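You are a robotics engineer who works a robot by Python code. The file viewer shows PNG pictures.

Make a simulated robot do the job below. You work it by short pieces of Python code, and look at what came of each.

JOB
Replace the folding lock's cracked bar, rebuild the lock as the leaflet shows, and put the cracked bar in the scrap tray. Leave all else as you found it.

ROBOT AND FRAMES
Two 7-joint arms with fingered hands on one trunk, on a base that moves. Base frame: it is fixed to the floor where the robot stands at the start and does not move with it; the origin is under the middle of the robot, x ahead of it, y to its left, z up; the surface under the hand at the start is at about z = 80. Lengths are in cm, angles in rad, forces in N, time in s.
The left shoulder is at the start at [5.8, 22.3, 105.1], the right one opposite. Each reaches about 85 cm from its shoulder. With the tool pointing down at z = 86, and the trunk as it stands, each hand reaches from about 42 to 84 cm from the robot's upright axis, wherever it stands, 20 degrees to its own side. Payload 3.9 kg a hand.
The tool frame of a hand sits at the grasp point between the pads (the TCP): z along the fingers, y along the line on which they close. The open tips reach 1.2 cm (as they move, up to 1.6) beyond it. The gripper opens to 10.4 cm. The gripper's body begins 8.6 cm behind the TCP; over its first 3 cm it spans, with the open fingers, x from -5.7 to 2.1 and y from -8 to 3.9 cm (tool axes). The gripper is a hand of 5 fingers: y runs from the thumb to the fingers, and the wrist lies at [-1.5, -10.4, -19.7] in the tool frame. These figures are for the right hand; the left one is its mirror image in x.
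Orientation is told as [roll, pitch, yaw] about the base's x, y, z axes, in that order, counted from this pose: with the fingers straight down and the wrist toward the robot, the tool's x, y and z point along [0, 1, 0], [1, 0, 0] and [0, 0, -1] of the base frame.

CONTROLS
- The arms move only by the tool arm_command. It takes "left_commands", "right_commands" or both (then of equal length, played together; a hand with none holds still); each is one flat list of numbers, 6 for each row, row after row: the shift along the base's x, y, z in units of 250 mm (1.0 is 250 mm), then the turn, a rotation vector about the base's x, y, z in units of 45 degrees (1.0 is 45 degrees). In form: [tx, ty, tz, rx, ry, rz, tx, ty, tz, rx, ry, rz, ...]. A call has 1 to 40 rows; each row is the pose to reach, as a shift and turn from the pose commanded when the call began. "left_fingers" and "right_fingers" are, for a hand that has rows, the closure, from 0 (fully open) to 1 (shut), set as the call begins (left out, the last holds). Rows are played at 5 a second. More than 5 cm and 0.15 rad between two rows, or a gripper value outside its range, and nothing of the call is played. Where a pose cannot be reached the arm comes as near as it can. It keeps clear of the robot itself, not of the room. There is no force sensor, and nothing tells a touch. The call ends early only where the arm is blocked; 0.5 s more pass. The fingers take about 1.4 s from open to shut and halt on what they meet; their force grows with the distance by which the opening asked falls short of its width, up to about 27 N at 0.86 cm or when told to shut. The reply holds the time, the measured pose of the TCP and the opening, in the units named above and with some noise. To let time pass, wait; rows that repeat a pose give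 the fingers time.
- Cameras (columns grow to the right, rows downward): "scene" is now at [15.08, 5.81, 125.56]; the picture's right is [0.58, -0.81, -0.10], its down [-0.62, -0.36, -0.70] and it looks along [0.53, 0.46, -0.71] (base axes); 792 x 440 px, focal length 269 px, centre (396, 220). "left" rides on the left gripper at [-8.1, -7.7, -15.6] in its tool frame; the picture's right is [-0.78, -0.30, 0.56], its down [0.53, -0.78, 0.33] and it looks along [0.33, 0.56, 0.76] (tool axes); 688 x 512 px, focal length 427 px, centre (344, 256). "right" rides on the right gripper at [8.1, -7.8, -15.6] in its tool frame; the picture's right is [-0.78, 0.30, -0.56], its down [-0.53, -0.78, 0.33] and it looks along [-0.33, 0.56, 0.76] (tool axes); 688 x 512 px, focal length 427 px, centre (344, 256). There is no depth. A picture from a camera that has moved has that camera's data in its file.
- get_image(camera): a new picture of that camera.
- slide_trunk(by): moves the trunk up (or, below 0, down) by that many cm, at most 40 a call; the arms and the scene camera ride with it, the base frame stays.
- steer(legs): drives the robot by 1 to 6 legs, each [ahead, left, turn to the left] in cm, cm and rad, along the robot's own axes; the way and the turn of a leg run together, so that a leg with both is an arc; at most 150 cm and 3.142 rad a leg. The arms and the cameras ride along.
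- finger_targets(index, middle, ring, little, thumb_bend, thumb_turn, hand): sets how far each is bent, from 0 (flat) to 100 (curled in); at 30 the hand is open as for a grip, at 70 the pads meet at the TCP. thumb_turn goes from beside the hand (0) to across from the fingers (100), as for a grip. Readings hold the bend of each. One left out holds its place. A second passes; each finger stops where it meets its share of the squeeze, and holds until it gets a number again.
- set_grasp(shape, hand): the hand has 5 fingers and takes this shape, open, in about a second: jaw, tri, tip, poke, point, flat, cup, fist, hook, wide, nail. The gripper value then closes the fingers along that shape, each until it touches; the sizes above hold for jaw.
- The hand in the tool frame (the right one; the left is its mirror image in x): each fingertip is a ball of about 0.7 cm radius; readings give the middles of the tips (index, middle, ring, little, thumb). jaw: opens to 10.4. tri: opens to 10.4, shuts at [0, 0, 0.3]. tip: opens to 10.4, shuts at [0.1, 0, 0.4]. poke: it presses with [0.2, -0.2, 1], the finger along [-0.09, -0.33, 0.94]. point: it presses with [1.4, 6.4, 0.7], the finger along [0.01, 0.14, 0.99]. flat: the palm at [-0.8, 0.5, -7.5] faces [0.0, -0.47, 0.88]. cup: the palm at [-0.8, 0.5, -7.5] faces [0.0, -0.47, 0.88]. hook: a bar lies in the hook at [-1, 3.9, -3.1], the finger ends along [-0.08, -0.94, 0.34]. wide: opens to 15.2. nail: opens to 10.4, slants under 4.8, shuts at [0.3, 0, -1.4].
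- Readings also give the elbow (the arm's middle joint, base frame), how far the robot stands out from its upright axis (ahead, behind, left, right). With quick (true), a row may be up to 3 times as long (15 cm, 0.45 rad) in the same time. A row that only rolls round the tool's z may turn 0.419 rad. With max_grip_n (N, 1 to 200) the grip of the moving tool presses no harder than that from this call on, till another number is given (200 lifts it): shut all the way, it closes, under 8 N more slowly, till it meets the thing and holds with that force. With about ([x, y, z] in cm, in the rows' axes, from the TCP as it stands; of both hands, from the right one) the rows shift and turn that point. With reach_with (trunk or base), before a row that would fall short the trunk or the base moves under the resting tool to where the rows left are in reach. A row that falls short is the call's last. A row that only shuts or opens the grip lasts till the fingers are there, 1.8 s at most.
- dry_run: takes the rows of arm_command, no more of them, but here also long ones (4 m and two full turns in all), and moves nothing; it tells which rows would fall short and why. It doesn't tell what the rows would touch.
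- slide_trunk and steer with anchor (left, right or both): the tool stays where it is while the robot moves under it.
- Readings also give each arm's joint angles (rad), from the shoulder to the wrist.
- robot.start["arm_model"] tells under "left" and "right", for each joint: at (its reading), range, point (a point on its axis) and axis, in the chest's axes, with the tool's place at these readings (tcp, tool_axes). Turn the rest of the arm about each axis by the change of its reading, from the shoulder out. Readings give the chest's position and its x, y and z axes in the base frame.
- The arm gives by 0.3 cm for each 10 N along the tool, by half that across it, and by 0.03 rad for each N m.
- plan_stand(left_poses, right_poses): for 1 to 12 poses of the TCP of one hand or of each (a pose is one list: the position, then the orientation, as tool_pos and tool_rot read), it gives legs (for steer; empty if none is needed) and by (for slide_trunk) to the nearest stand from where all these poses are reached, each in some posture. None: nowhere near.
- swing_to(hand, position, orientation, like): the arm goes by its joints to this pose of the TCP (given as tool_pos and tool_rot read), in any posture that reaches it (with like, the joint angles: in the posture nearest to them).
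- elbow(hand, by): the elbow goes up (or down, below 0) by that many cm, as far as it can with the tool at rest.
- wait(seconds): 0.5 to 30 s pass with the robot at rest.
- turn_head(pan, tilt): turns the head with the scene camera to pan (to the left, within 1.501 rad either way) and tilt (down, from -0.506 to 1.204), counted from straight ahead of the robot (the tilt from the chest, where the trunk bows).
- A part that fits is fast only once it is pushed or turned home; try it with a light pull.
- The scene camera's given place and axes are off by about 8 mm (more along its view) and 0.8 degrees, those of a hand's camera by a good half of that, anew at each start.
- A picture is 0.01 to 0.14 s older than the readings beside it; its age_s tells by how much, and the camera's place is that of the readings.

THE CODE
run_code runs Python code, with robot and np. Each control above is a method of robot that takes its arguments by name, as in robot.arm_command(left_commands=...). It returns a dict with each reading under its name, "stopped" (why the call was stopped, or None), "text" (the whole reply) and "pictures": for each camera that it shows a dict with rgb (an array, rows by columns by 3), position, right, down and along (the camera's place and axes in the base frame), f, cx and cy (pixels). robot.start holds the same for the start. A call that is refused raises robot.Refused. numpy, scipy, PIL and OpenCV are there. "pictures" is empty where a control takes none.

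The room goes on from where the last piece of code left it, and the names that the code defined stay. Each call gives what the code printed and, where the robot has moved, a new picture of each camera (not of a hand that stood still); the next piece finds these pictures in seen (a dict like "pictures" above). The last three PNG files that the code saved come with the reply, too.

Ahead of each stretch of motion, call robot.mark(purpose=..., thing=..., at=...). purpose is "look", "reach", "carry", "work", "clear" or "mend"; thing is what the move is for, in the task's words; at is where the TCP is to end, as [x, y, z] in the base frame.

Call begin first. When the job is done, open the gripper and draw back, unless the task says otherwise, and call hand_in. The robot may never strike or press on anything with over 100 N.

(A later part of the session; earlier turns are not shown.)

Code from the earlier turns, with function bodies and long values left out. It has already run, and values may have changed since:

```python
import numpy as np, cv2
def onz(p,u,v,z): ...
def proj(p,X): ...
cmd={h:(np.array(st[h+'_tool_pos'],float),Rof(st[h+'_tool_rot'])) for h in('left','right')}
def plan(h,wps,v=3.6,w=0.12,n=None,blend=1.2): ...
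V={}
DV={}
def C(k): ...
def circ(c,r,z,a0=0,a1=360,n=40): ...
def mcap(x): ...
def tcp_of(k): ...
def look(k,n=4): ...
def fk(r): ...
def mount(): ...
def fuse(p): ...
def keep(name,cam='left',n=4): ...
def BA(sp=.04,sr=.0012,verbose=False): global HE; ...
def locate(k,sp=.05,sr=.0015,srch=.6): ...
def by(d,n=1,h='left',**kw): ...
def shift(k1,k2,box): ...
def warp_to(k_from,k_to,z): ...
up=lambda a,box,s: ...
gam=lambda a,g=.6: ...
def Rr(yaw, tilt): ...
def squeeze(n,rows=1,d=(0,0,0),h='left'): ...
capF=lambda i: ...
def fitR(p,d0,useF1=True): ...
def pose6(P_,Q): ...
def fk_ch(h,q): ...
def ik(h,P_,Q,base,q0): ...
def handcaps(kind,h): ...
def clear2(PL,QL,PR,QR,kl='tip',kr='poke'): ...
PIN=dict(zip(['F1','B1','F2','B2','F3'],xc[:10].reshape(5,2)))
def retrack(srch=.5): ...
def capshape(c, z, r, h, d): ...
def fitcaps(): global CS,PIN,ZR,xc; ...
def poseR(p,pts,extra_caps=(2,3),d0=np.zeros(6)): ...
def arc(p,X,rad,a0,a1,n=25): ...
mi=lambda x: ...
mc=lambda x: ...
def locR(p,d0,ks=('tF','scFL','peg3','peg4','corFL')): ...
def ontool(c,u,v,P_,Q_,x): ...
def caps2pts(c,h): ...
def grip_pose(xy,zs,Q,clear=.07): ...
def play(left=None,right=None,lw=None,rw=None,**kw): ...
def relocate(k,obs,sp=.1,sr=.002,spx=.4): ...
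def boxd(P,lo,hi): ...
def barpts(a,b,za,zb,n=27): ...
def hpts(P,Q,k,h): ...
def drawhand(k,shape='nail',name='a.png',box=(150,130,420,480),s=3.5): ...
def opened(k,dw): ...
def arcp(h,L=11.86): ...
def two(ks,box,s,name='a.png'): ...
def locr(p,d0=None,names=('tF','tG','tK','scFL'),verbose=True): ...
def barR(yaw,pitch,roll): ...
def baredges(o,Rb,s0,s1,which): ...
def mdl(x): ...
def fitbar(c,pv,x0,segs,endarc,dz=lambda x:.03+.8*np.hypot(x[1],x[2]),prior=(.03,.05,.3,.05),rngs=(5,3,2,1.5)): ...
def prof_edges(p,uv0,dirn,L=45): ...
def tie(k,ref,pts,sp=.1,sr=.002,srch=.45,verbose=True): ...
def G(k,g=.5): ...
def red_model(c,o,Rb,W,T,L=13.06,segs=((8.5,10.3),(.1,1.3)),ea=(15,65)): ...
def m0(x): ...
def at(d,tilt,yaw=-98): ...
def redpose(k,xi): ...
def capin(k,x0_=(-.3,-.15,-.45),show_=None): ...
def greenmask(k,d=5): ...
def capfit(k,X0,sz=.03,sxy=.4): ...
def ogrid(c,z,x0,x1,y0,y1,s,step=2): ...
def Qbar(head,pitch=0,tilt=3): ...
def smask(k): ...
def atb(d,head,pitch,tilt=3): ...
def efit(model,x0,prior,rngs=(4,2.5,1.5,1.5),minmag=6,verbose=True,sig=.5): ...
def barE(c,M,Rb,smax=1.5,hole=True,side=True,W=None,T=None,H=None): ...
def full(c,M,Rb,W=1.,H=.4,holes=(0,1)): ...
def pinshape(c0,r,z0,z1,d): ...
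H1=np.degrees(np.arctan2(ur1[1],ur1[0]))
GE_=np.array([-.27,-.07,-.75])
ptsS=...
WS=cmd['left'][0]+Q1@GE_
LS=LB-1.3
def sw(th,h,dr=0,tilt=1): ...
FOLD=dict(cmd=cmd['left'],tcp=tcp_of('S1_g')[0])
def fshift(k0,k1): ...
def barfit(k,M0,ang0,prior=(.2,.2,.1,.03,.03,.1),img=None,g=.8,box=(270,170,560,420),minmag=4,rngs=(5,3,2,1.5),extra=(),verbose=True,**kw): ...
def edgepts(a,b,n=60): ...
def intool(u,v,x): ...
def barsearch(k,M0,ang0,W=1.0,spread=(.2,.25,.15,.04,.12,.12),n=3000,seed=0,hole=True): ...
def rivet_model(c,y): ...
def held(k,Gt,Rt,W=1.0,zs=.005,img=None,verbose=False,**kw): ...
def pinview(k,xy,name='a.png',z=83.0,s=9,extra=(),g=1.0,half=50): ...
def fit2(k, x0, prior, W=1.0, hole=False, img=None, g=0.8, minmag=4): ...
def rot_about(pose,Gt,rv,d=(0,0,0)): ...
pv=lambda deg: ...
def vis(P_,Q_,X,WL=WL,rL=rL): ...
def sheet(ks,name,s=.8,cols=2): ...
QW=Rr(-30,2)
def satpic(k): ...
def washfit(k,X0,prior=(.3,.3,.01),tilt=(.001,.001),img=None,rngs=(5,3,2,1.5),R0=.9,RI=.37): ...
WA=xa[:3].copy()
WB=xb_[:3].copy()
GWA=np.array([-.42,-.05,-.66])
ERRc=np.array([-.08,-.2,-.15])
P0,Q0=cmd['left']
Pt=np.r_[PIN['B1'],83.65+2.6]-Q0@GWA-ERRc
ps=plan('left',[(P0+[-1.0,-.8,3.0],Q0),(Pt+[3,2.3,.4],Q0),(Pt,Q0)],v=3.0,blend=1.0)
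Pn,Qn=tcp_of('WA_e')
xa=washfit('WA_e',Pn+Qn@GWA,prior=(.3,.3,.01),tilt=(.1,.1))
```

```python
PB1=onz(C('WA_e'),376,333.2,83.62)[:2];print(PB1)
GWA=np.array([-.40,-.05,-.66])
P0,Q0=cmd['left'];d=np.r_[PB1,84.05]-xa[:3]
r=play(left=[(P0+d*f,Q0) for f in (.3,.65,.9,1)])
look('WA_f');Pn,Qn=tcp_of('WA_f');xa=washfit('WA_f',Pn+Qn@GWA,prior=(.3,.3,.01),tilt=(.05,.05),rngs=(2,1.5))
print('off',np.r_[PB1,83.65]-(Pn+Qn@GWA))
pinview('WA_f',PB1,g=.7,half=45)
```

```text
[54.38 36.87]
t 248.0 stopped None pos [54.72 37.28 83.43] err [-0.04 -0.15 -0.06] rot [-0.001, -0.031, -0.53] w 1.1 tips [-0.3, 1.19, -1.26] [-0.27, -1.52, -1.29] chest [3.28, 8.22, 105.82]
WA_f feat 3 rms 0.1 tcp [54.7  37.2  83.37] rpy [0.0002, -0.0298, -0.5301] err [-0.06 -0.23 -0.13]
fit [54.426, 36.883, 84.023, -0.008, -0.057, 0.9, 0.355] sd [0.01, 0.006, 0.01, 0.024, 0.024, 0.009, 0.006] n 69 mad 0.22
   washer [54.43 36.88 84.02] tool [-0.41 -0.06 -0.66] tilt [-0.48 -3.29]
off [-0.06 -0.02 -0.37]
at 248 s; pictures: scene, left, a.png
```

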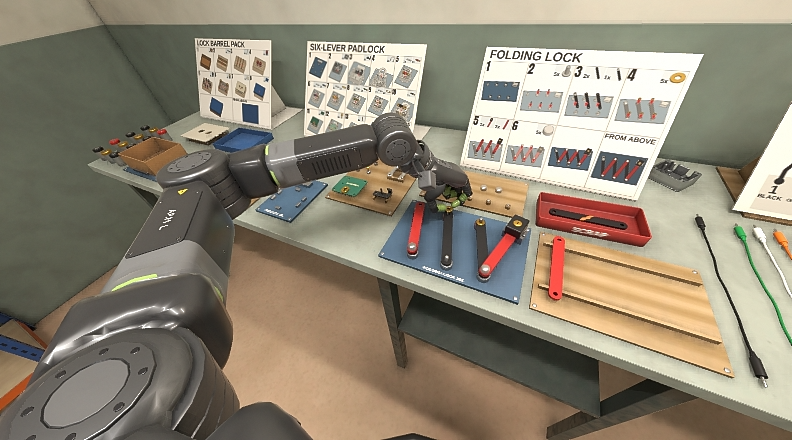

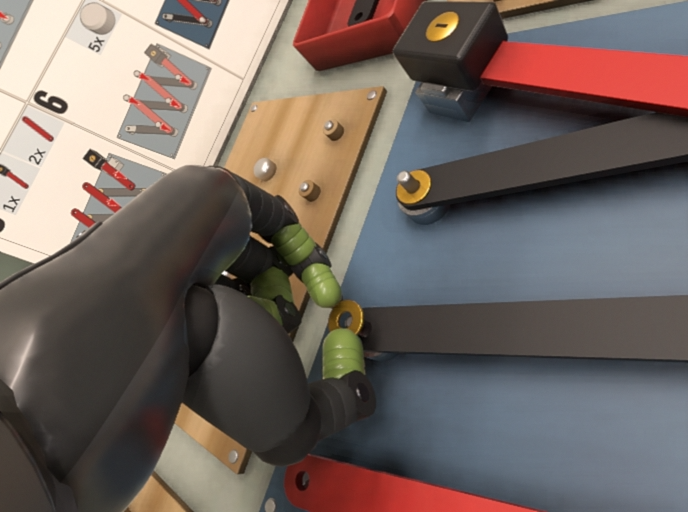

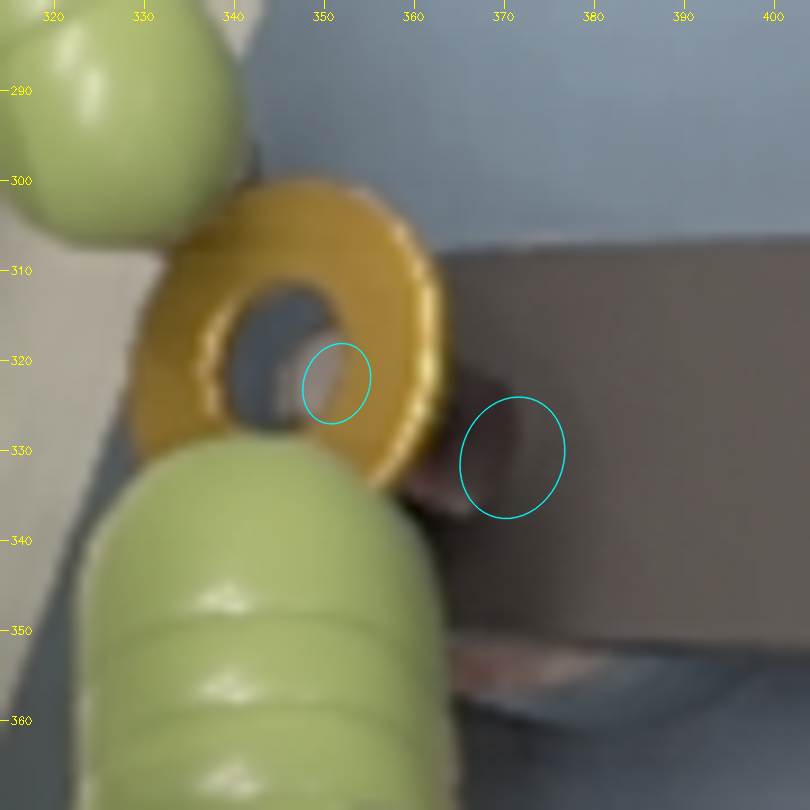

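```python
P0,Q0=cmd['left']
r=play(left=[(P0+[-.04,-.01,-.2],Q0),(P0+[-.04,-.01,-.42],Q0),(P0+[-.04,-.01,-.68],Q0)])
look('WA_g');Pn,Qn=tcp_of('WA_g')
print('off',np.r_[PB1,83.65]-(Pn+Qn@GWA))
pinview('WA_g',PB1,g=.7,half=45)
```

```text
t 249.0 stopped None pos [54.68 37.3  82.62] err [-0.04 -0.12 -0.19] rot [-0.001, -0.029, -0.53] w 1.1 tips [-0.3, 1.19, -1.26] [-0.27, -1.52, -1.29] chest [3.28, 8.22, 105.82]
WA_g feat 3 rms 0.13 tcp [54.67 37.17 82.64] rpy [0.0001, -0.0279, -0.529] err [-0.05 -0.25 -0.17]
off [-0.03  0.01  0.35]
at 249 s; pictures: scene, left, a.png
```

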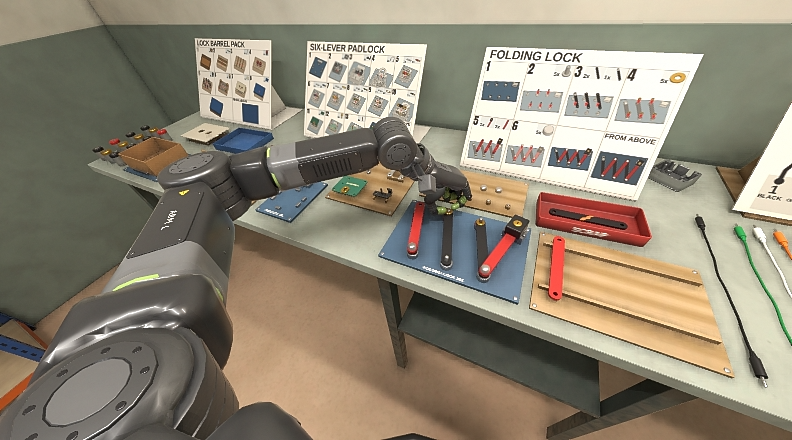

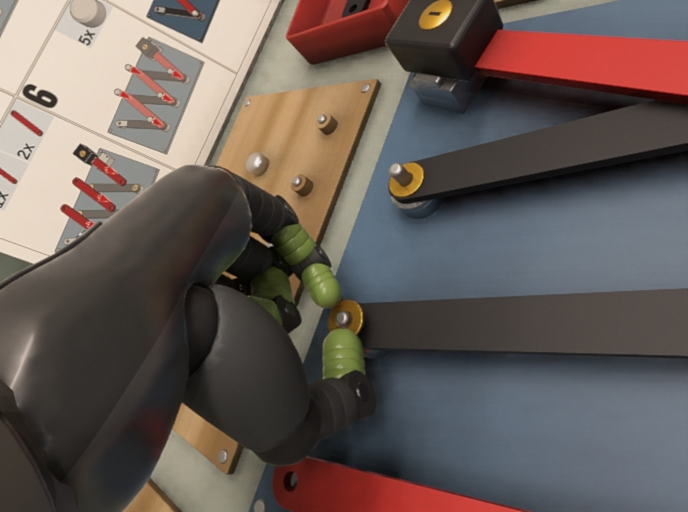

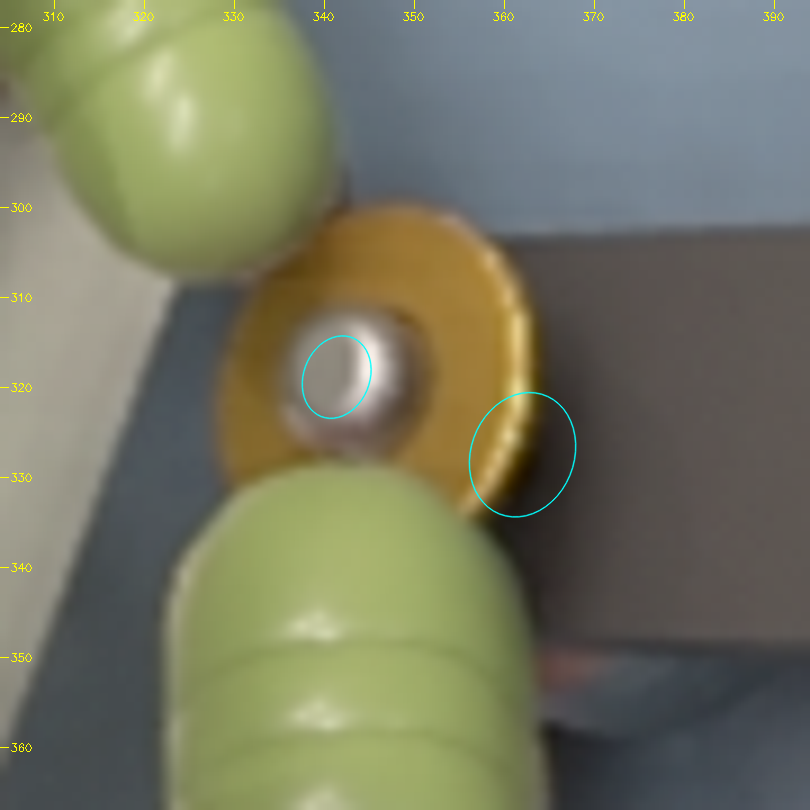

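```python
P0,Q0=cmd['left']
r=play(left=[(P0+[-.01,0,-.27],Q0),(P0+[-.02,0,-.52],Q0)])
robot.mark(purpose='clear',thing='washer',at=[float(v) for v in cmd['left'][0]+[0,0,.6]])
P0,Q0=cmd['left']
r=play(left=[(P0,Q0),(P0,Q0),(P0+[0,0,.05],Q0)],lw=2.6)
look('WA_h');pinview('WA_h',PB1,g=.7,half=45,extra=[(proj(C('WA_h'),circ(PB1,.9,82.64)),(255,0,255))])
```

```text
t 249.8 stopped None pos [54.59 37.47 82.01] err [-0.11  0.05 -0.28] rot [-0.001, -0.031, -0.53] w 1.1 tips [-0.3, 1.19, -1.26] [-0.27, -1.52, -1.29] chest [3.29, 8.22, 105.81]
t 251.6 stopped None pos [54.66 37.35 82.15] err [-0.04 -0.07 -0.19] rot [-0.001, -0.029, -0.53] w 2.69 tips [-0.21, 1.98, -1.36] [-0.23, -2.11, -1.49] chest [3.28, 8.22, 105.81]
WA_h feat 3 rms 0.14 tcp [54.64 37.28 82.14] rpy [-0.0007, -0.0273, -0.53] err [-0.06 -0.14 -0.21]
at 252 s; pictures: scene, left, a.png
```

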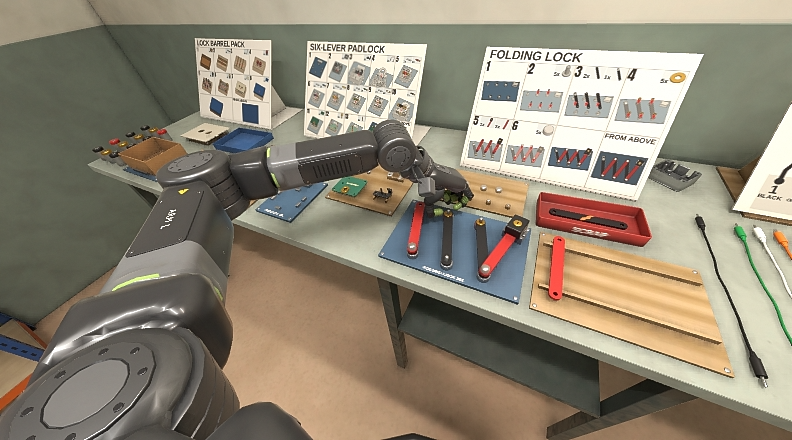

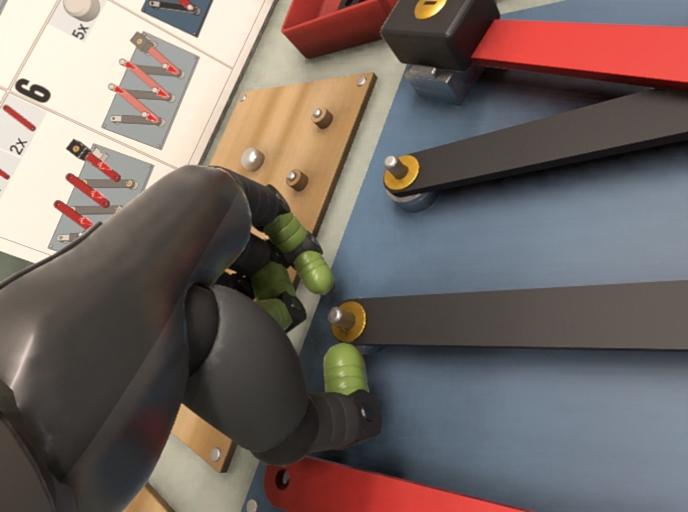

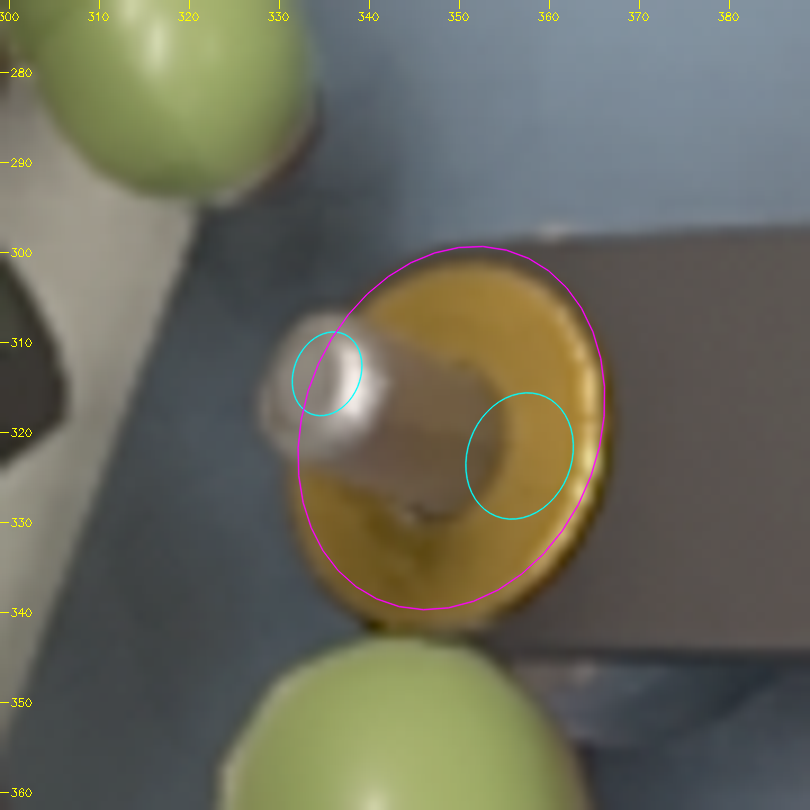

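```python
P0,Q0=cmd['left']
GW2=np.array([-.26,-.07,-.66])
Pt=WB-QW@GW2+[.05,.25,.0]
robot.mark(purpose='reach',thing='washer',at=[float(v) for v in Pt])
ps=plan('left',[(P0+[0,0,2.4],Q0),(Pt+[-3,-1.4,4.2],QW),(Pt+[0,0,2.8],QW),(Pt+[0,0,.9],QW)],v=3.4,blend=.7);print(len(ps),np.array([p for p,_ in ps]))
r=play(left=ps);look('WB_a');xb_=washfit('WB_a',WB,img='a.png')
```

```text
8 [[54.7  37.42 83.04]
 [55.17 37.64 84.59]
 [58.21 39.09 84.53]
 [61.36 40.59 84.35]
 [64.5  42.08 84.14]
 [67.45 43.46 83.04]
 [68.21 43.82 81.5 ]
 [68.22 43.83 80.81]]
t 253.6 stopped None pos [68.17 43.7  80.82] err [-0.05 -0.13  0.01] rot [-0.001, -0.029, -0.53] w 2.69 tips [-0.21, 1.98, -1.36] [-0.23, -2.11, -1.49] chest [3.38, 8.12, 105.95]
WB_a feat 1 rms 0.03 tcp [68.21 43.58 80.81] rpy [-0.0002, -0.0282, -0.5295] err [-0.02 -0.24 -0.01]
fit [67.981, 43.399, 80.571, 0.0, -0.0, 0.919, 0.37] sd [0.008, 0.005, 0.01, 0.001, 0.001, 0.004, 0.004] n 84 mad 0.15
   washer [67.98 43.4  80.57] tool [-0.27 -0.11  0.23] tilt [ 0.   -0.01]
at 254 s; pictures: scene, left, a.png
```

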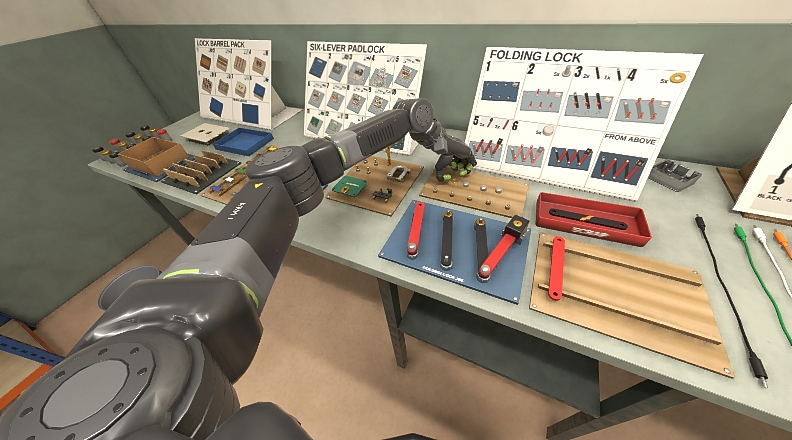

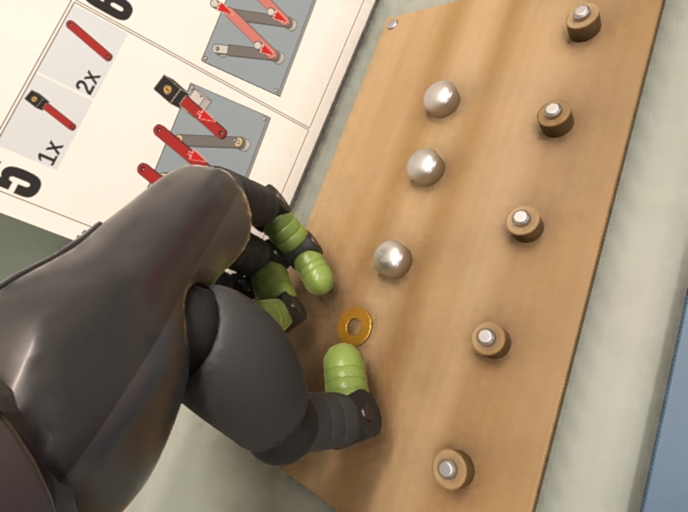

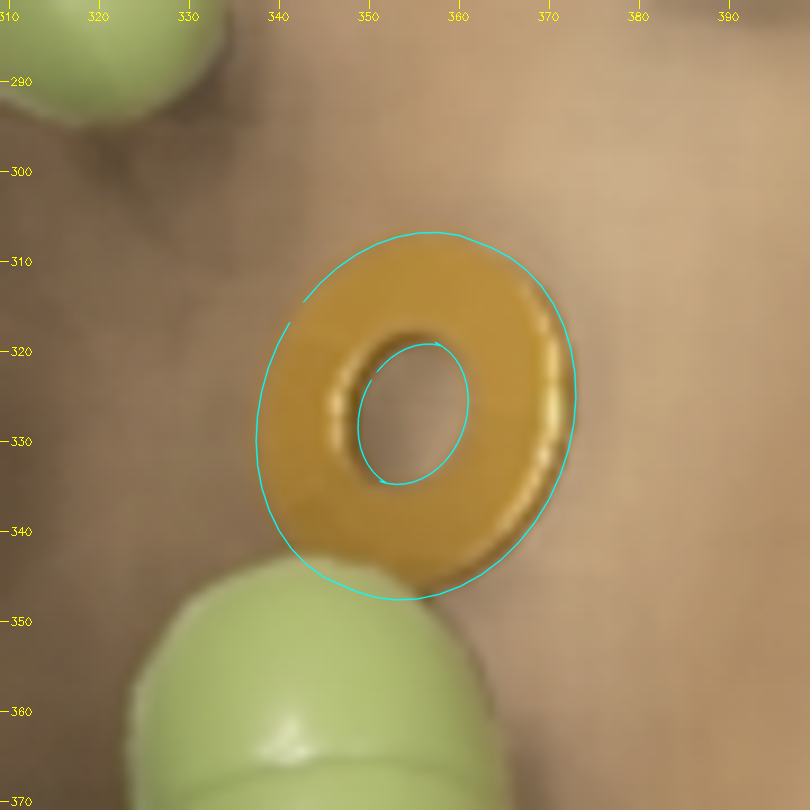

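```python
P0,Q0=cmd['left'];d=Q0@np.array([-.02,-.04,.93])
r=play(left=[(P0+d*f,Q0) for f in (.5,.85,1)])
look('WB_b');xb_=washfit('WB_b',WB);Pn,Qn=tcp_of('WB_b');t=Qn.T@(xb_[:3]-Pn)
if abs(t[0]+.26)<.13 and abs(t[1]+.05)<.25 and t[2]<-.6:
    r=play(left=[cmd['left']]*6,lw=0,max_grip_n=5)
    if .85<r['left_grip_width']<1.35:
        P0,Q0=cmd['left'];robot.mark(purpose='carry',thing='washer',at=[43.4,30.5,82.2])
        r=play(left=[(P0+[0,0,h],Q0) for h in (.25,.7,1.4)])
    look('WB_d');Pn,Qn=tcp_of('WB_d');xb_=washfit('WB_d',Pn+Qn@np.array([-.36,0,-.66]),prior=(.3,.3,.01),tilt=(.1,.1),img='a.png')
```

```text
t 254.5 stopped None pos [68.14 43.76 79.88] err [-0.07 -0.05 -0.  ] rot [0.001, -0.029, -0.53] w 2.69 tips [-0.21, 1.98, -1.36] [-0.15, -2.05, -1.55] chest [3.36, 8.12, 105.95]
WB_b feat 1 rms 0.04 tcp [68.17 43.54 79.96] rpy [0.0012, -0.0282, -0.5279] err [-0.03 -0.27  0.07]
fit [67.983, 43.413, 80.571, -0.0, -0.0, 0.919, 0.369] sd [0.009, 0.005, 0.01, 0.001, 0.001, 0.004, 0.004] n 85 mad 0.12
   washer [67.98 43.41 80.57] tool [-0.2  -0.08 -0.62] tilt [-0. -0.]
t 256.3 stopped None pos [68.04 43.71 79.94] err [-0.17 -0.1   0.06] rot [-0.001, -0.031, -0.53] w 1.12 tips [-0.3, 1.25, -1.29] [-0.29, -1.51, -1.52] chest [3.33, 8.12, 105.95]
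t 257.6 stopped None pos [68.17 43.69 80.99] err [-0.04 -0.12 -0.29] rot [-0.001, -0.029, -0.53] w 1.07 tips [-0.44, 1.13, -1.37] [-0.14, -1.45, -1.46] chest [3.39, 8.12, 105.95]
WB_d feat 1 rms 0.05 tcp [68.16 43.53 81.02] rpy [-0.0002, -0.0283, -0.5291] err [-0.04 -0.29 -0.26]
fit [67.919, 43.349, 81.682, -0.022, -0.013, 0.938, 0.298] sd [0.009, 0.006, 0.01, 0.023, 0.021, 0.009, 0.005] n 70 mad 0.2
   washer [67.92 43.35 81.68] tool [-0.28 -0.1  -0.66] tilt [-1.24 -0.73]
at 258 s; pictures: scene, left, a.png
```

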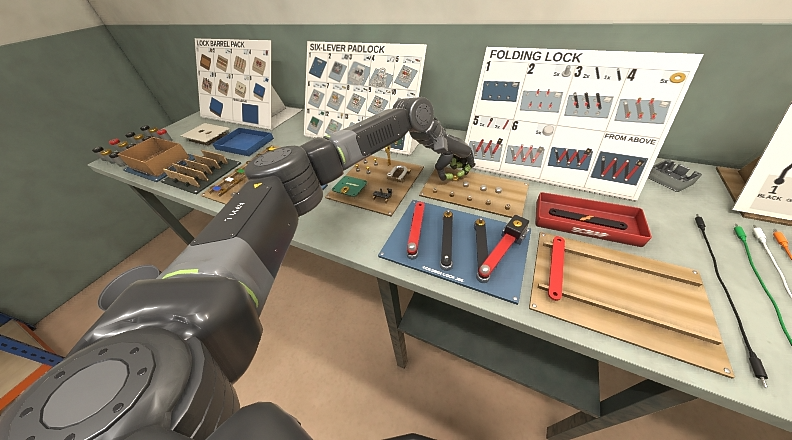

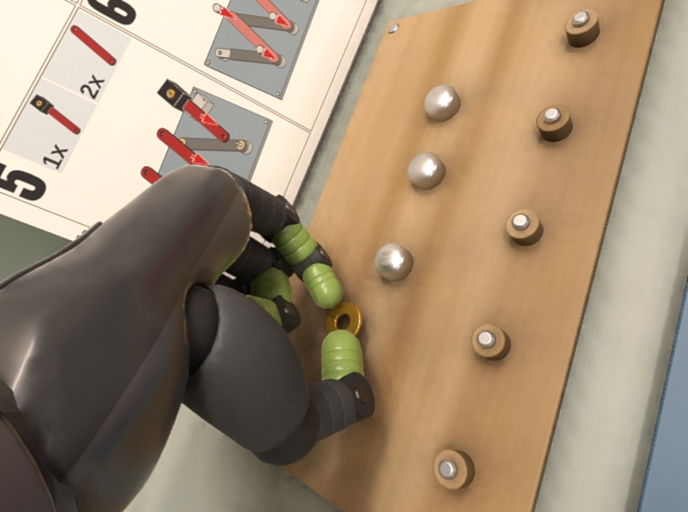

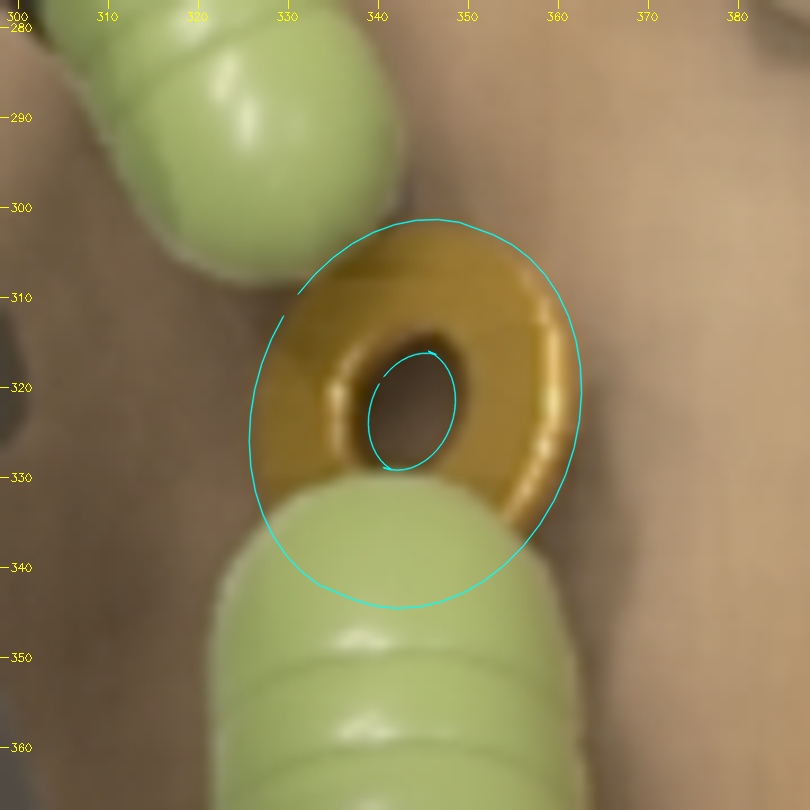

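```python
GWA=np.array([-.27,-.1,-.66]);PF2=np.array([43.16,30.17]);ERRc=np.array([-.15,-.2,-.13])
P0,Q0=cmd['left'];Pt=np.r_[PF2,83.65+.6]-Q0@GWA-ERRc
ps=plan('left',[(P0+[-1.0,-.6,3.2],Q0),([56,37.3,85.6],Q0),(Pt+[.6,.3,1.8],Q0),(Pt,Q0)],v=3.3,blend=.8);print(len(ps),np.array([p for p,_ in ps]))
r=play(left=ps)
look('WB_e');Pn,Qn=tcp_of('WB_e');xa=washfit('WB_e',Pn+Qn@GWA,prior=(.3,.3,.01),tilt=(.05,.05),rngs=(2,1.5))
print('off',np.r_[PF2,83.65]-xa[:3])
pinview('WB_e',PF2,g=.7,half=45,extra=[(proj(C('WB_e'),circ(PF2,.37,82.51)),(255,0,255)),(proj(C('WB_e'),circ(PF2,1.0,82.51)),(255,0,255))])
```

```text
12 [[68.01 43.7  81.9 ]
 [67.39 43.33 83.69]
 [65.   42.05 84.7 ]
 [62.1  40.52 84.99]
 [59.21 38.99 85.28]
 [56.31 37.46 85.55]
 [53.43 35.9  85.58]
 [50.54 34.33 85.56]
 [47.66 32.75 85.55]
 [44.82 31.21 85.45]
 [43.77 30.65 84.32]
 [43.55 30.54 83.72]]
t 260.4 stopped None pos [43.4  30.35 83.46] err [-0.15 -0.19 -0.26] rot [0.001, -0.031, -0.53] w 1.02 tips [-0.39, 1.26, -1.37] [-0.24, -1.61, -1.43] chest [3.32, 8.22, 105.85]
WB_e feat 5 rms 0.08 tcp [43.37 30.29 83.5 ] rpy [-0.0, -0.031, -0.5286] err [-0.18 -0.25 -0.22]
fit [43.089, 30.077, 84.161, -0.02, -0.026, 0.894, 0.324] sd [0.011, 0.008, 0.01, 0.025, 0.026, 0.01, 0.007] n 48 mad 0.18
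   washer [43.09 30.08 84.16] tool [-0.33 -0.11 -0.66] tilt [-1.13 -1.51]
off [ 0.07  0.09 -0.51]
at 260 s; pictures: scene, left, a.png
```

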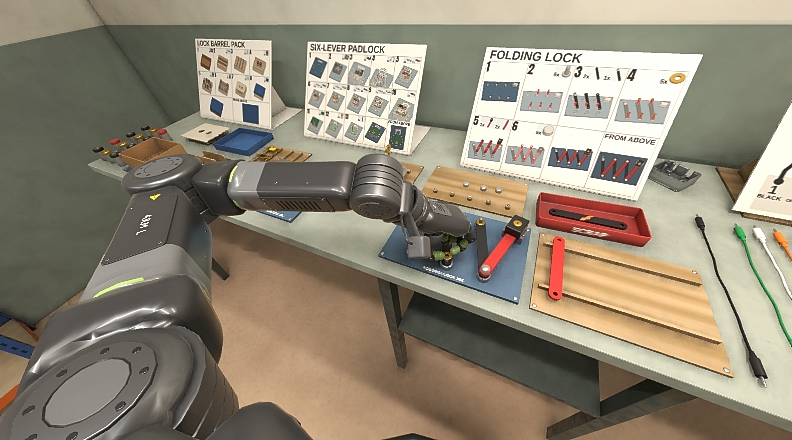

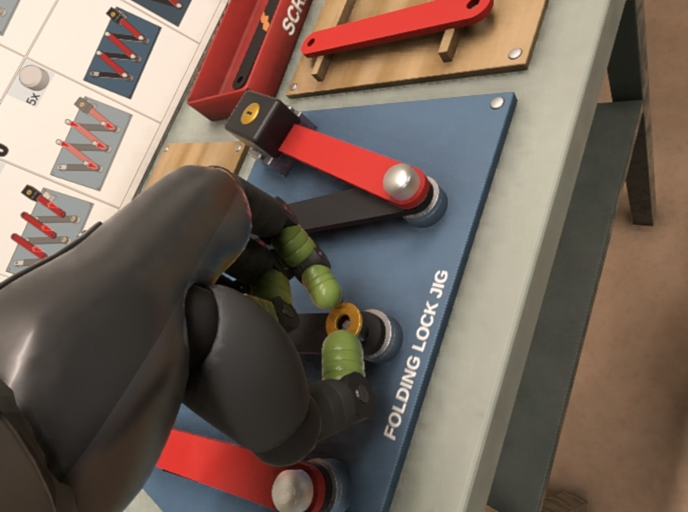

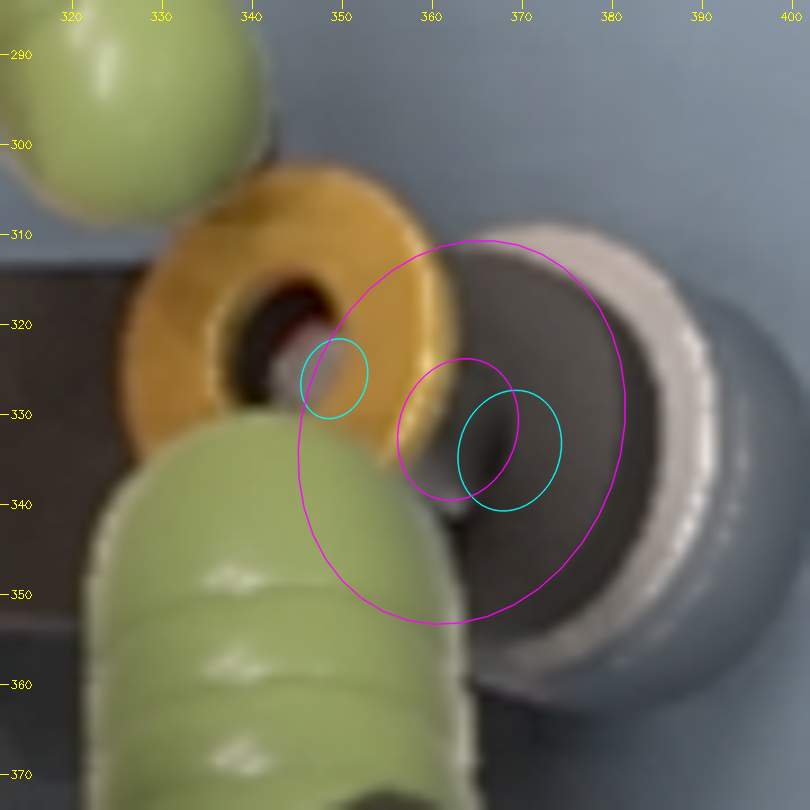

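```python
PF2=np.array([43.19,30.19]);GWA=np.array([-.28,-.1,-.66]);d=np.r_[PF2,83.65]-(Pn+Qn@GWA);print(d);d[2]=0
P0,Q0=cmd['left']
r=play(left=[(P0+d+[0,0,-h],Q0) for h in(.2,.45,.66,.88)])
look('WB_f');Pn,Qn=tcp_of('WB_f')
print('off',np.r_[PF2,83.65]-(Pn+Qn@GWA))
pinview('WB_f',PF2,g=.7,half=45)
```

```text
[ 0.07  0.08 -0.51]
t 261.7 stopped None pos [43.4  30.59 82.61] err [-0.22 -0.03 -0.23] rot [0.001, -0.029, -0.53] w 1.02 tips [-0.39, 1.26, -1.37] [-0.24, -1.61, -1.43] chest [3.32, 8.22, 105.85]
WB_f feat 5 rms 0.08 tcp [43.34 30.42 82.67] rpy [-0.0008, -0.029, -0.529] err [-0.28 -0.2  -0.18]
off [ 0.09 -0.05  0.33]
at 262 s; pictures: scene, left, a.png
```

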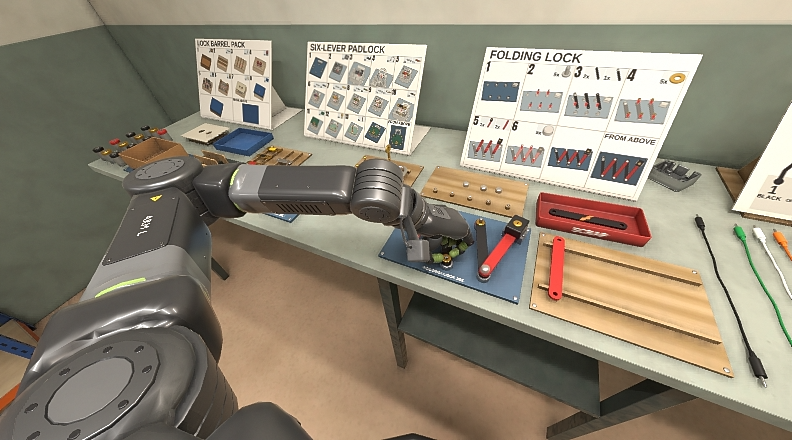

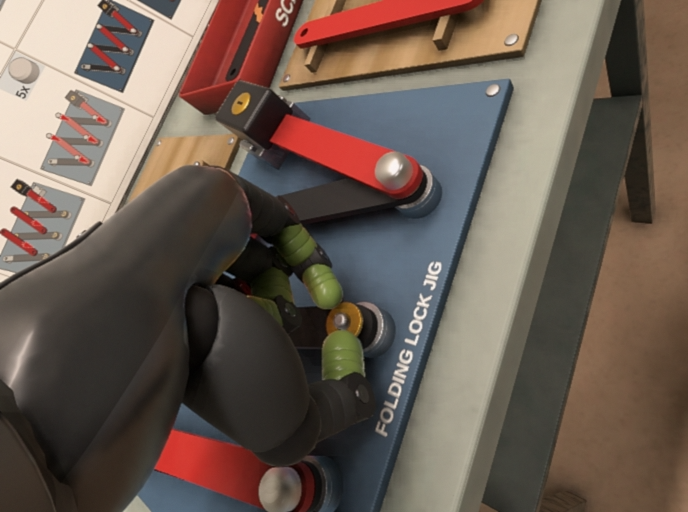

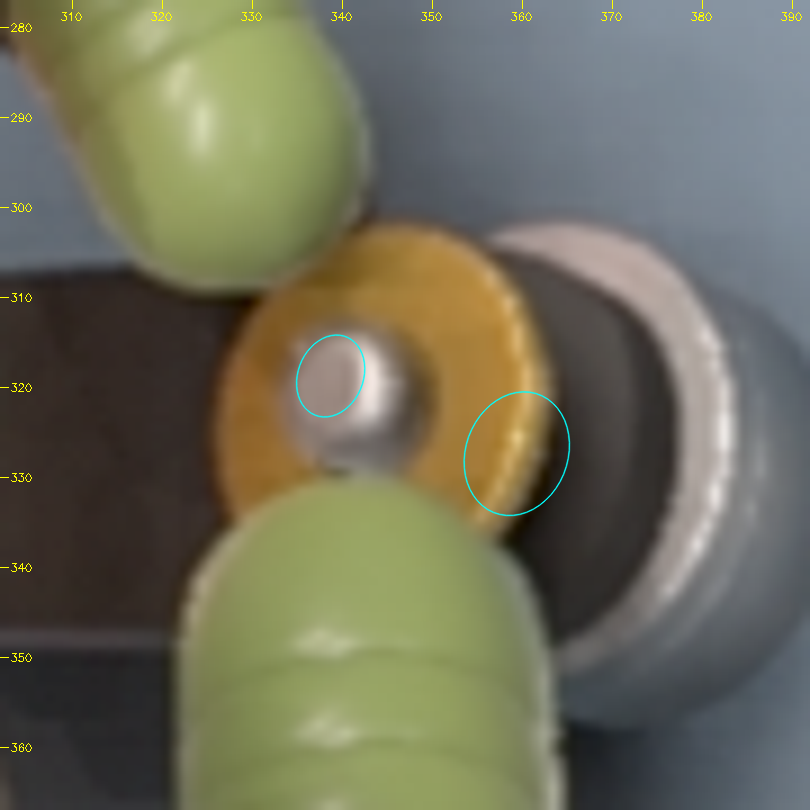

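```python
P0,Q0=cmd['left']
r=play(left=[(P0+[.04,-.03,-.27],Q0),(P0+[.06,-.05,-.5],Q0)])
robot.mark(purpose='clear',thing='washer',at=[float(v) for v in cmd['left'][0]])
P0,Q0=cmd['left']
r=play(left=[(P0,Q0),(P0+[0,0,.05],Q0)],lw=2.7)
look('WB_g');pinview('WB_g',PF2,g=.7,half=45,extra=[(proj(C('WB_g'),circ(PF2,.9,82.64)),(255,0,255))])
sheet(['S1_a','S1_b','S1_c','S1_e','S1_f','S1_g'],'b.png',.85,3)
for k in ['S1_a','S1_b','S1_c','S1_d','S1_e','S1_f','S1_g']:
    r_=V[k]['r'];print(k,tcp_of(k)[0],r_['left_tool_pos'],r_['left_tool_rot'],r_['left_grip_width'],r_['left_fingertips'][0],r_['left_fingertips'][4],k in DV)
print('FOLD',FOLD,'WS',WS,'LS',LS,'GE_',GE_,'H1',H1,ptsS)
```

```text
t 262.7 stopped None pos [43.51 30.39 82.21] err [-0.17 -0.18 -0.13] rot [0.001, -0.031, -0.53] w 1.02 tips [-0.39, 1.26, -1.37] [-0.24, -1.61, -1.43] chest [3.32, 8.22, 105.85]
t 264.3 stopped None pos [43.48 30.44 82.24] err [-0.2  -0.13 -0.15] rot [0.001, -0.031, -0.53] w 2.72 tips [-0.25, 2.09, -1.35] [-0.2, -2.09, -1.54] chest [3.32, 8.22, 105.85]
WB_g feat 5 rms 0.11 tcp [43.41 30.37 82.24] rpy [-0.0004, -0.029, -0.5289] err [-0.26 -0.2  -0.16]
S1_a [53.34 37.   83.44] [53.32, 37.04, 83.44] [-0.006, -0.015, -1.593] 2.7 [-0.15, 2.13, -1.4] [-0.2, -2.23, -1.49] False
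S1_b [53.41 36.77 82.19] [53.34, 36.84, 82.22] [-0.005, -0.013, -1.59] 2.7 [-0.15, 2.13, -1.4] [-0.2, -2.23, -1.49] True
S1_c [53.39 36.89 82.08] [53.27, 36.96, 82.09] [-0.005, -0.014, -1.592] 1.37 [-0.31, 1.43, -1.29] [-0.28, -1.71, -1.48] True
S1_d [53.26 36.85 83.03] [53.11, 36.89, 83.01] [-0.005, -0.014, -1.592] 1.22 [-0.42, 1.35, -1.28] [-0.31, -1.64, -1.43] True
S1_e [53.06 39.79 82.73] [53.06, 39.77, 82.64] [-0.002, -0.013, -1.349] 1.14 [-0.45, 1.32, -1.16] [-0.32, -1.55, -1.48] True
S1_f [51.82 43.02 82.38] [51.82, 42.97, 82.25] [0.0, -0.016, -1.056] 1.07 [-0.45, 1.32, -1.16] [-0.23, -1.63, -1.42] True
S1_g [51.77 43.06 82.13] [51.73, 42.93, 82.21] [-0.003, -0.015, -1.057] 2.74 [-0.26, 2.07, -1.36] [-0.31, -2.05, -1.49] True
FOLD {'cmd': (array([51.84, 43.19, 82.29]), array([[ 0.87,  0.49,  0.01],
       [ 0.49, -0.87, -0.02],
       [-0.  ,  0.02, -1.  ]])), 'tcp': array([51.77, 43.06, 82.13])} WS [53.1  37.1  82.88] LS 11.76 GE_ [-0.27 -0.07 -0.75] H1 -1.132976352088054 [(array([40.32, 33.02, 80.78]), 0.6), (array([40.82, 30.85, 80.78]), 0.6), (array([41.29, 28.87, 80.78]), 0.6), (array([48.74, 33.6 , 82.51]), 0.8), (array([62.42, 40.77, 81.5 ]), 0.3), (array([43.26, 30.34, 83.65]), 0.25), (array([45.05, 23.76, 84.  ]), 0.6)]
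at 264 s; pictures: scene, left, a.png, b.png
```

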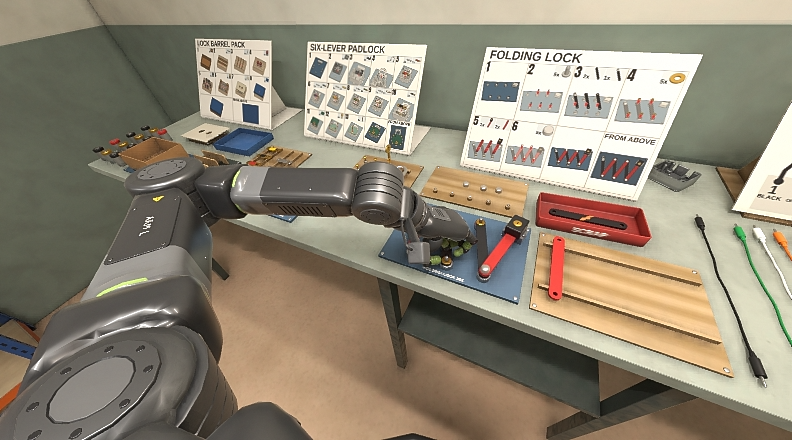

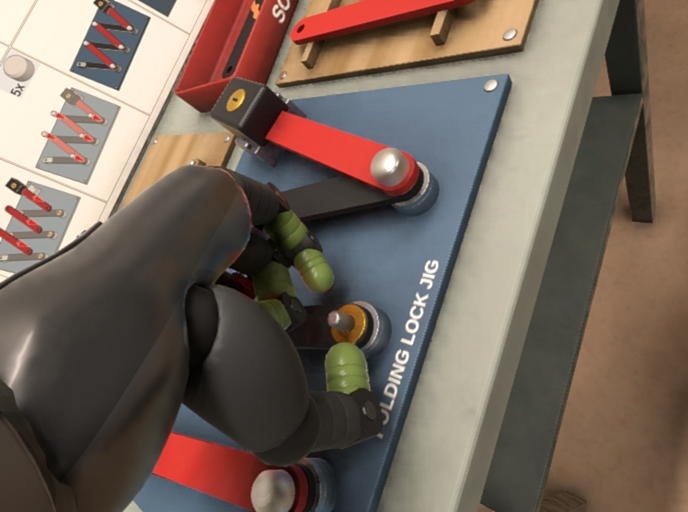

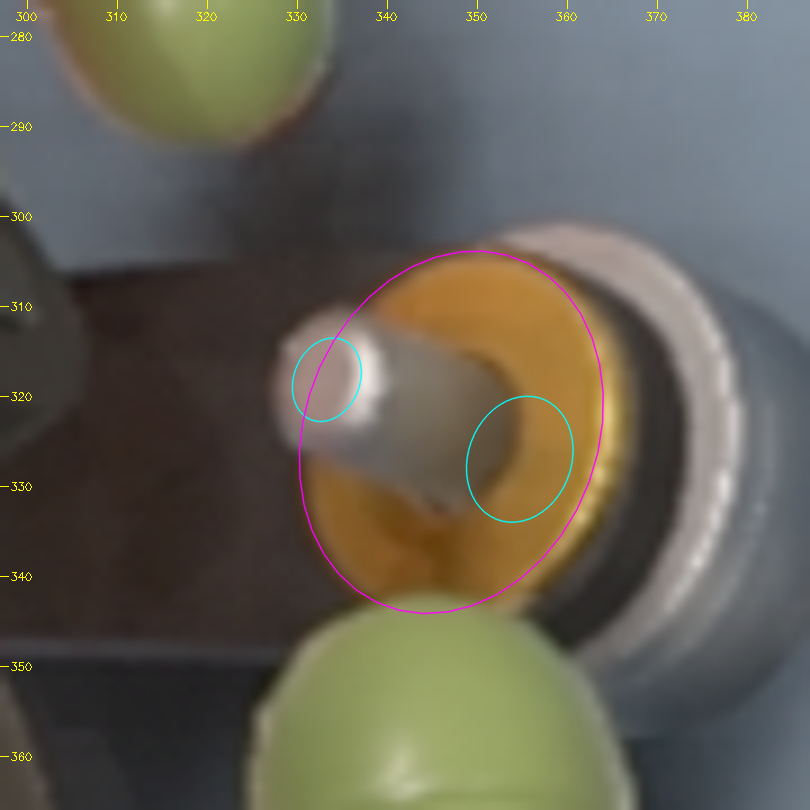

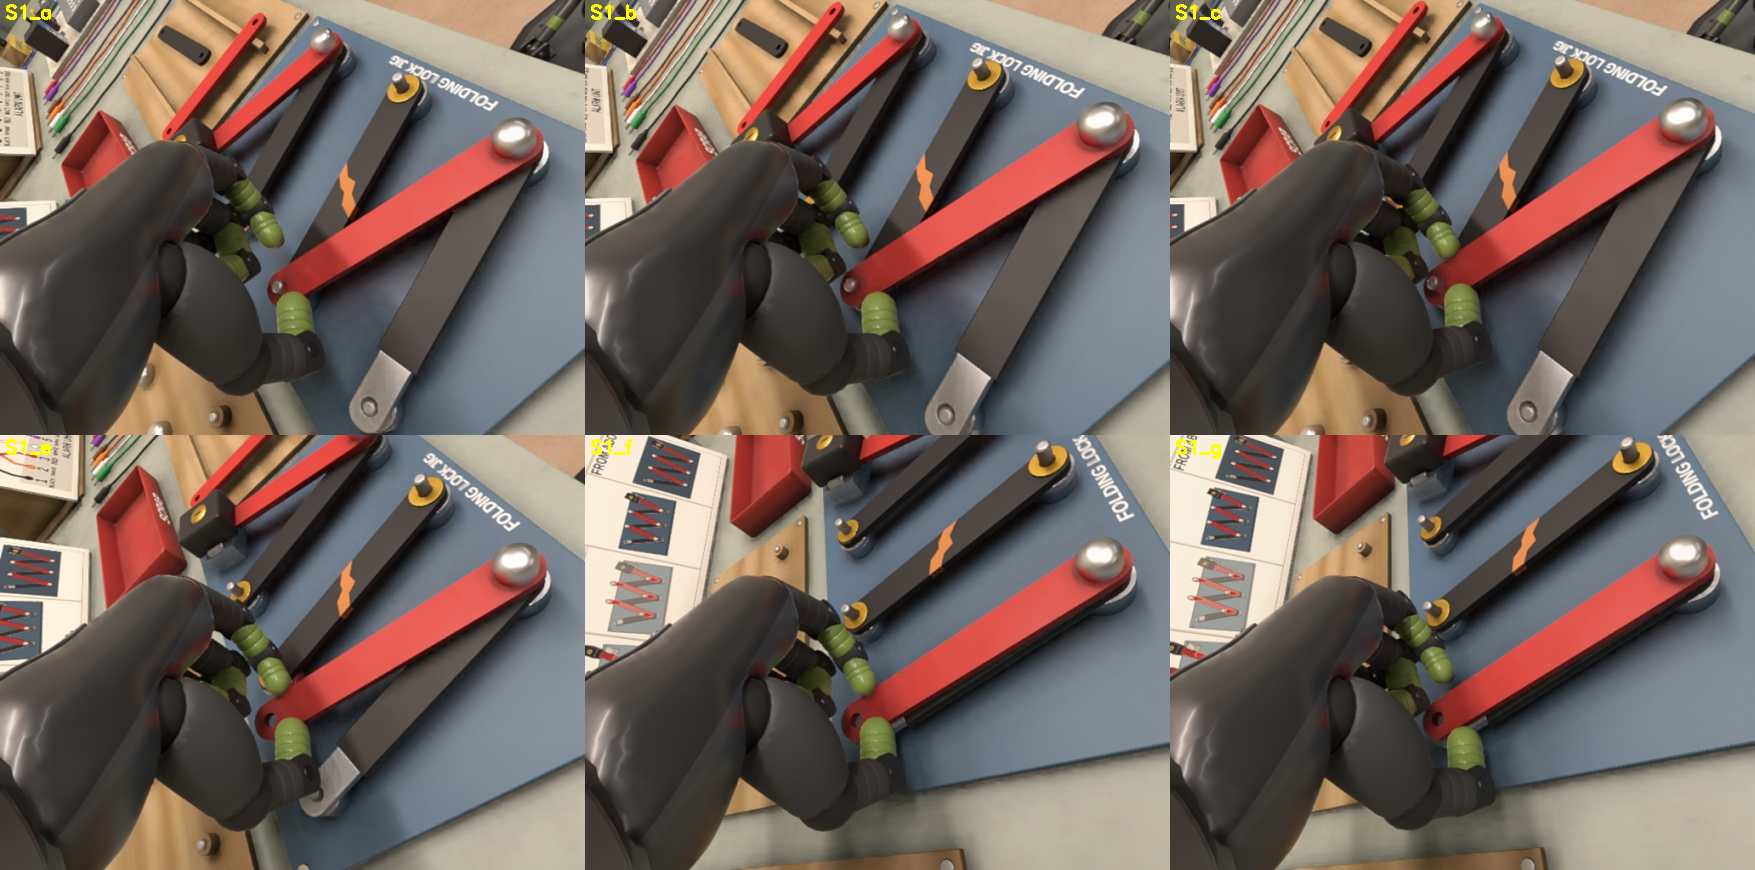

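```python
P0,Q0=cmd['left'];Pt,Qt=FOLD['cmd']
robot.mark(purpose='reach',thing='red bar 1',at=[float(v) for v in Pt])
ps=plan('left',[(P0+[0,0,2.4],Q0),(Pt+[-.6,-.9,2.6],Qt),(Pt+[0,0,1.0],Qt)],v=3.3,blend=.7);print(len(ps),np.array([p for p,_ in ps]))
r=play(left=ps);look('S2_a')
ptsS2=[p for i,p in enumerate(ptsS) if i!=3]
tie('S2_a','S1_g',ptsS2)
two(['S1_g','S2_a'],(250,100,660,420),2,'a.png')
```

```text
8 [[43.68 30.57 83.07]
 [43.91 30.94 84.64]
 [45.59 33.53 84.82]
 [47.34 36.24 84.84]
 [49.09 38.95 84.86]
 [50.83 41.65 84.84]
 [51.63 42.87 83.84]
 [51.84 43.19 83.29]]
t 266.3 stopped None pos [51.65 43.27 83.03] err [-0.19  0.08 -0.26] rot [0.001, -0.015, -1.054] w 2.73 tips [-0.25, 2.09, -1.35] [-0.2, -2.09, -1.54] chest [3.45, 8.21, 105.33]
S2_a feat 1 rms 0.04 tcp [51.71 43.17 83.09] rpy [-0.0009, -0.0157, -1.0534] err [-0.13 -0.02 -0.2 ]
   [40.32 33.02 80.78] [ 1.5 -0.3] 0.992
   [40.82 30.85 80.78] [ 1.5 -0.3] 0.993
   [41.29 28.87 80.78] [ 1.5 -0.2] 0.992
   [62.42 40.77 81.5 ] None 0
   [43.26 30.34 83.65] [ 0.7 -0.6] 0.984
   [45.05 23.76 84.  ] None 0
S2_a [ 0.   0.1 -0.1 -0.1 -0.2 -0.2  0.3  0.1] tcp [51.75 43.12 83.04] err [-0.08 -0.07 -0.25] rpy [-0.0001, -0.0165, -1.053]
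at 266 s; pictures: scene, left, a.png
```

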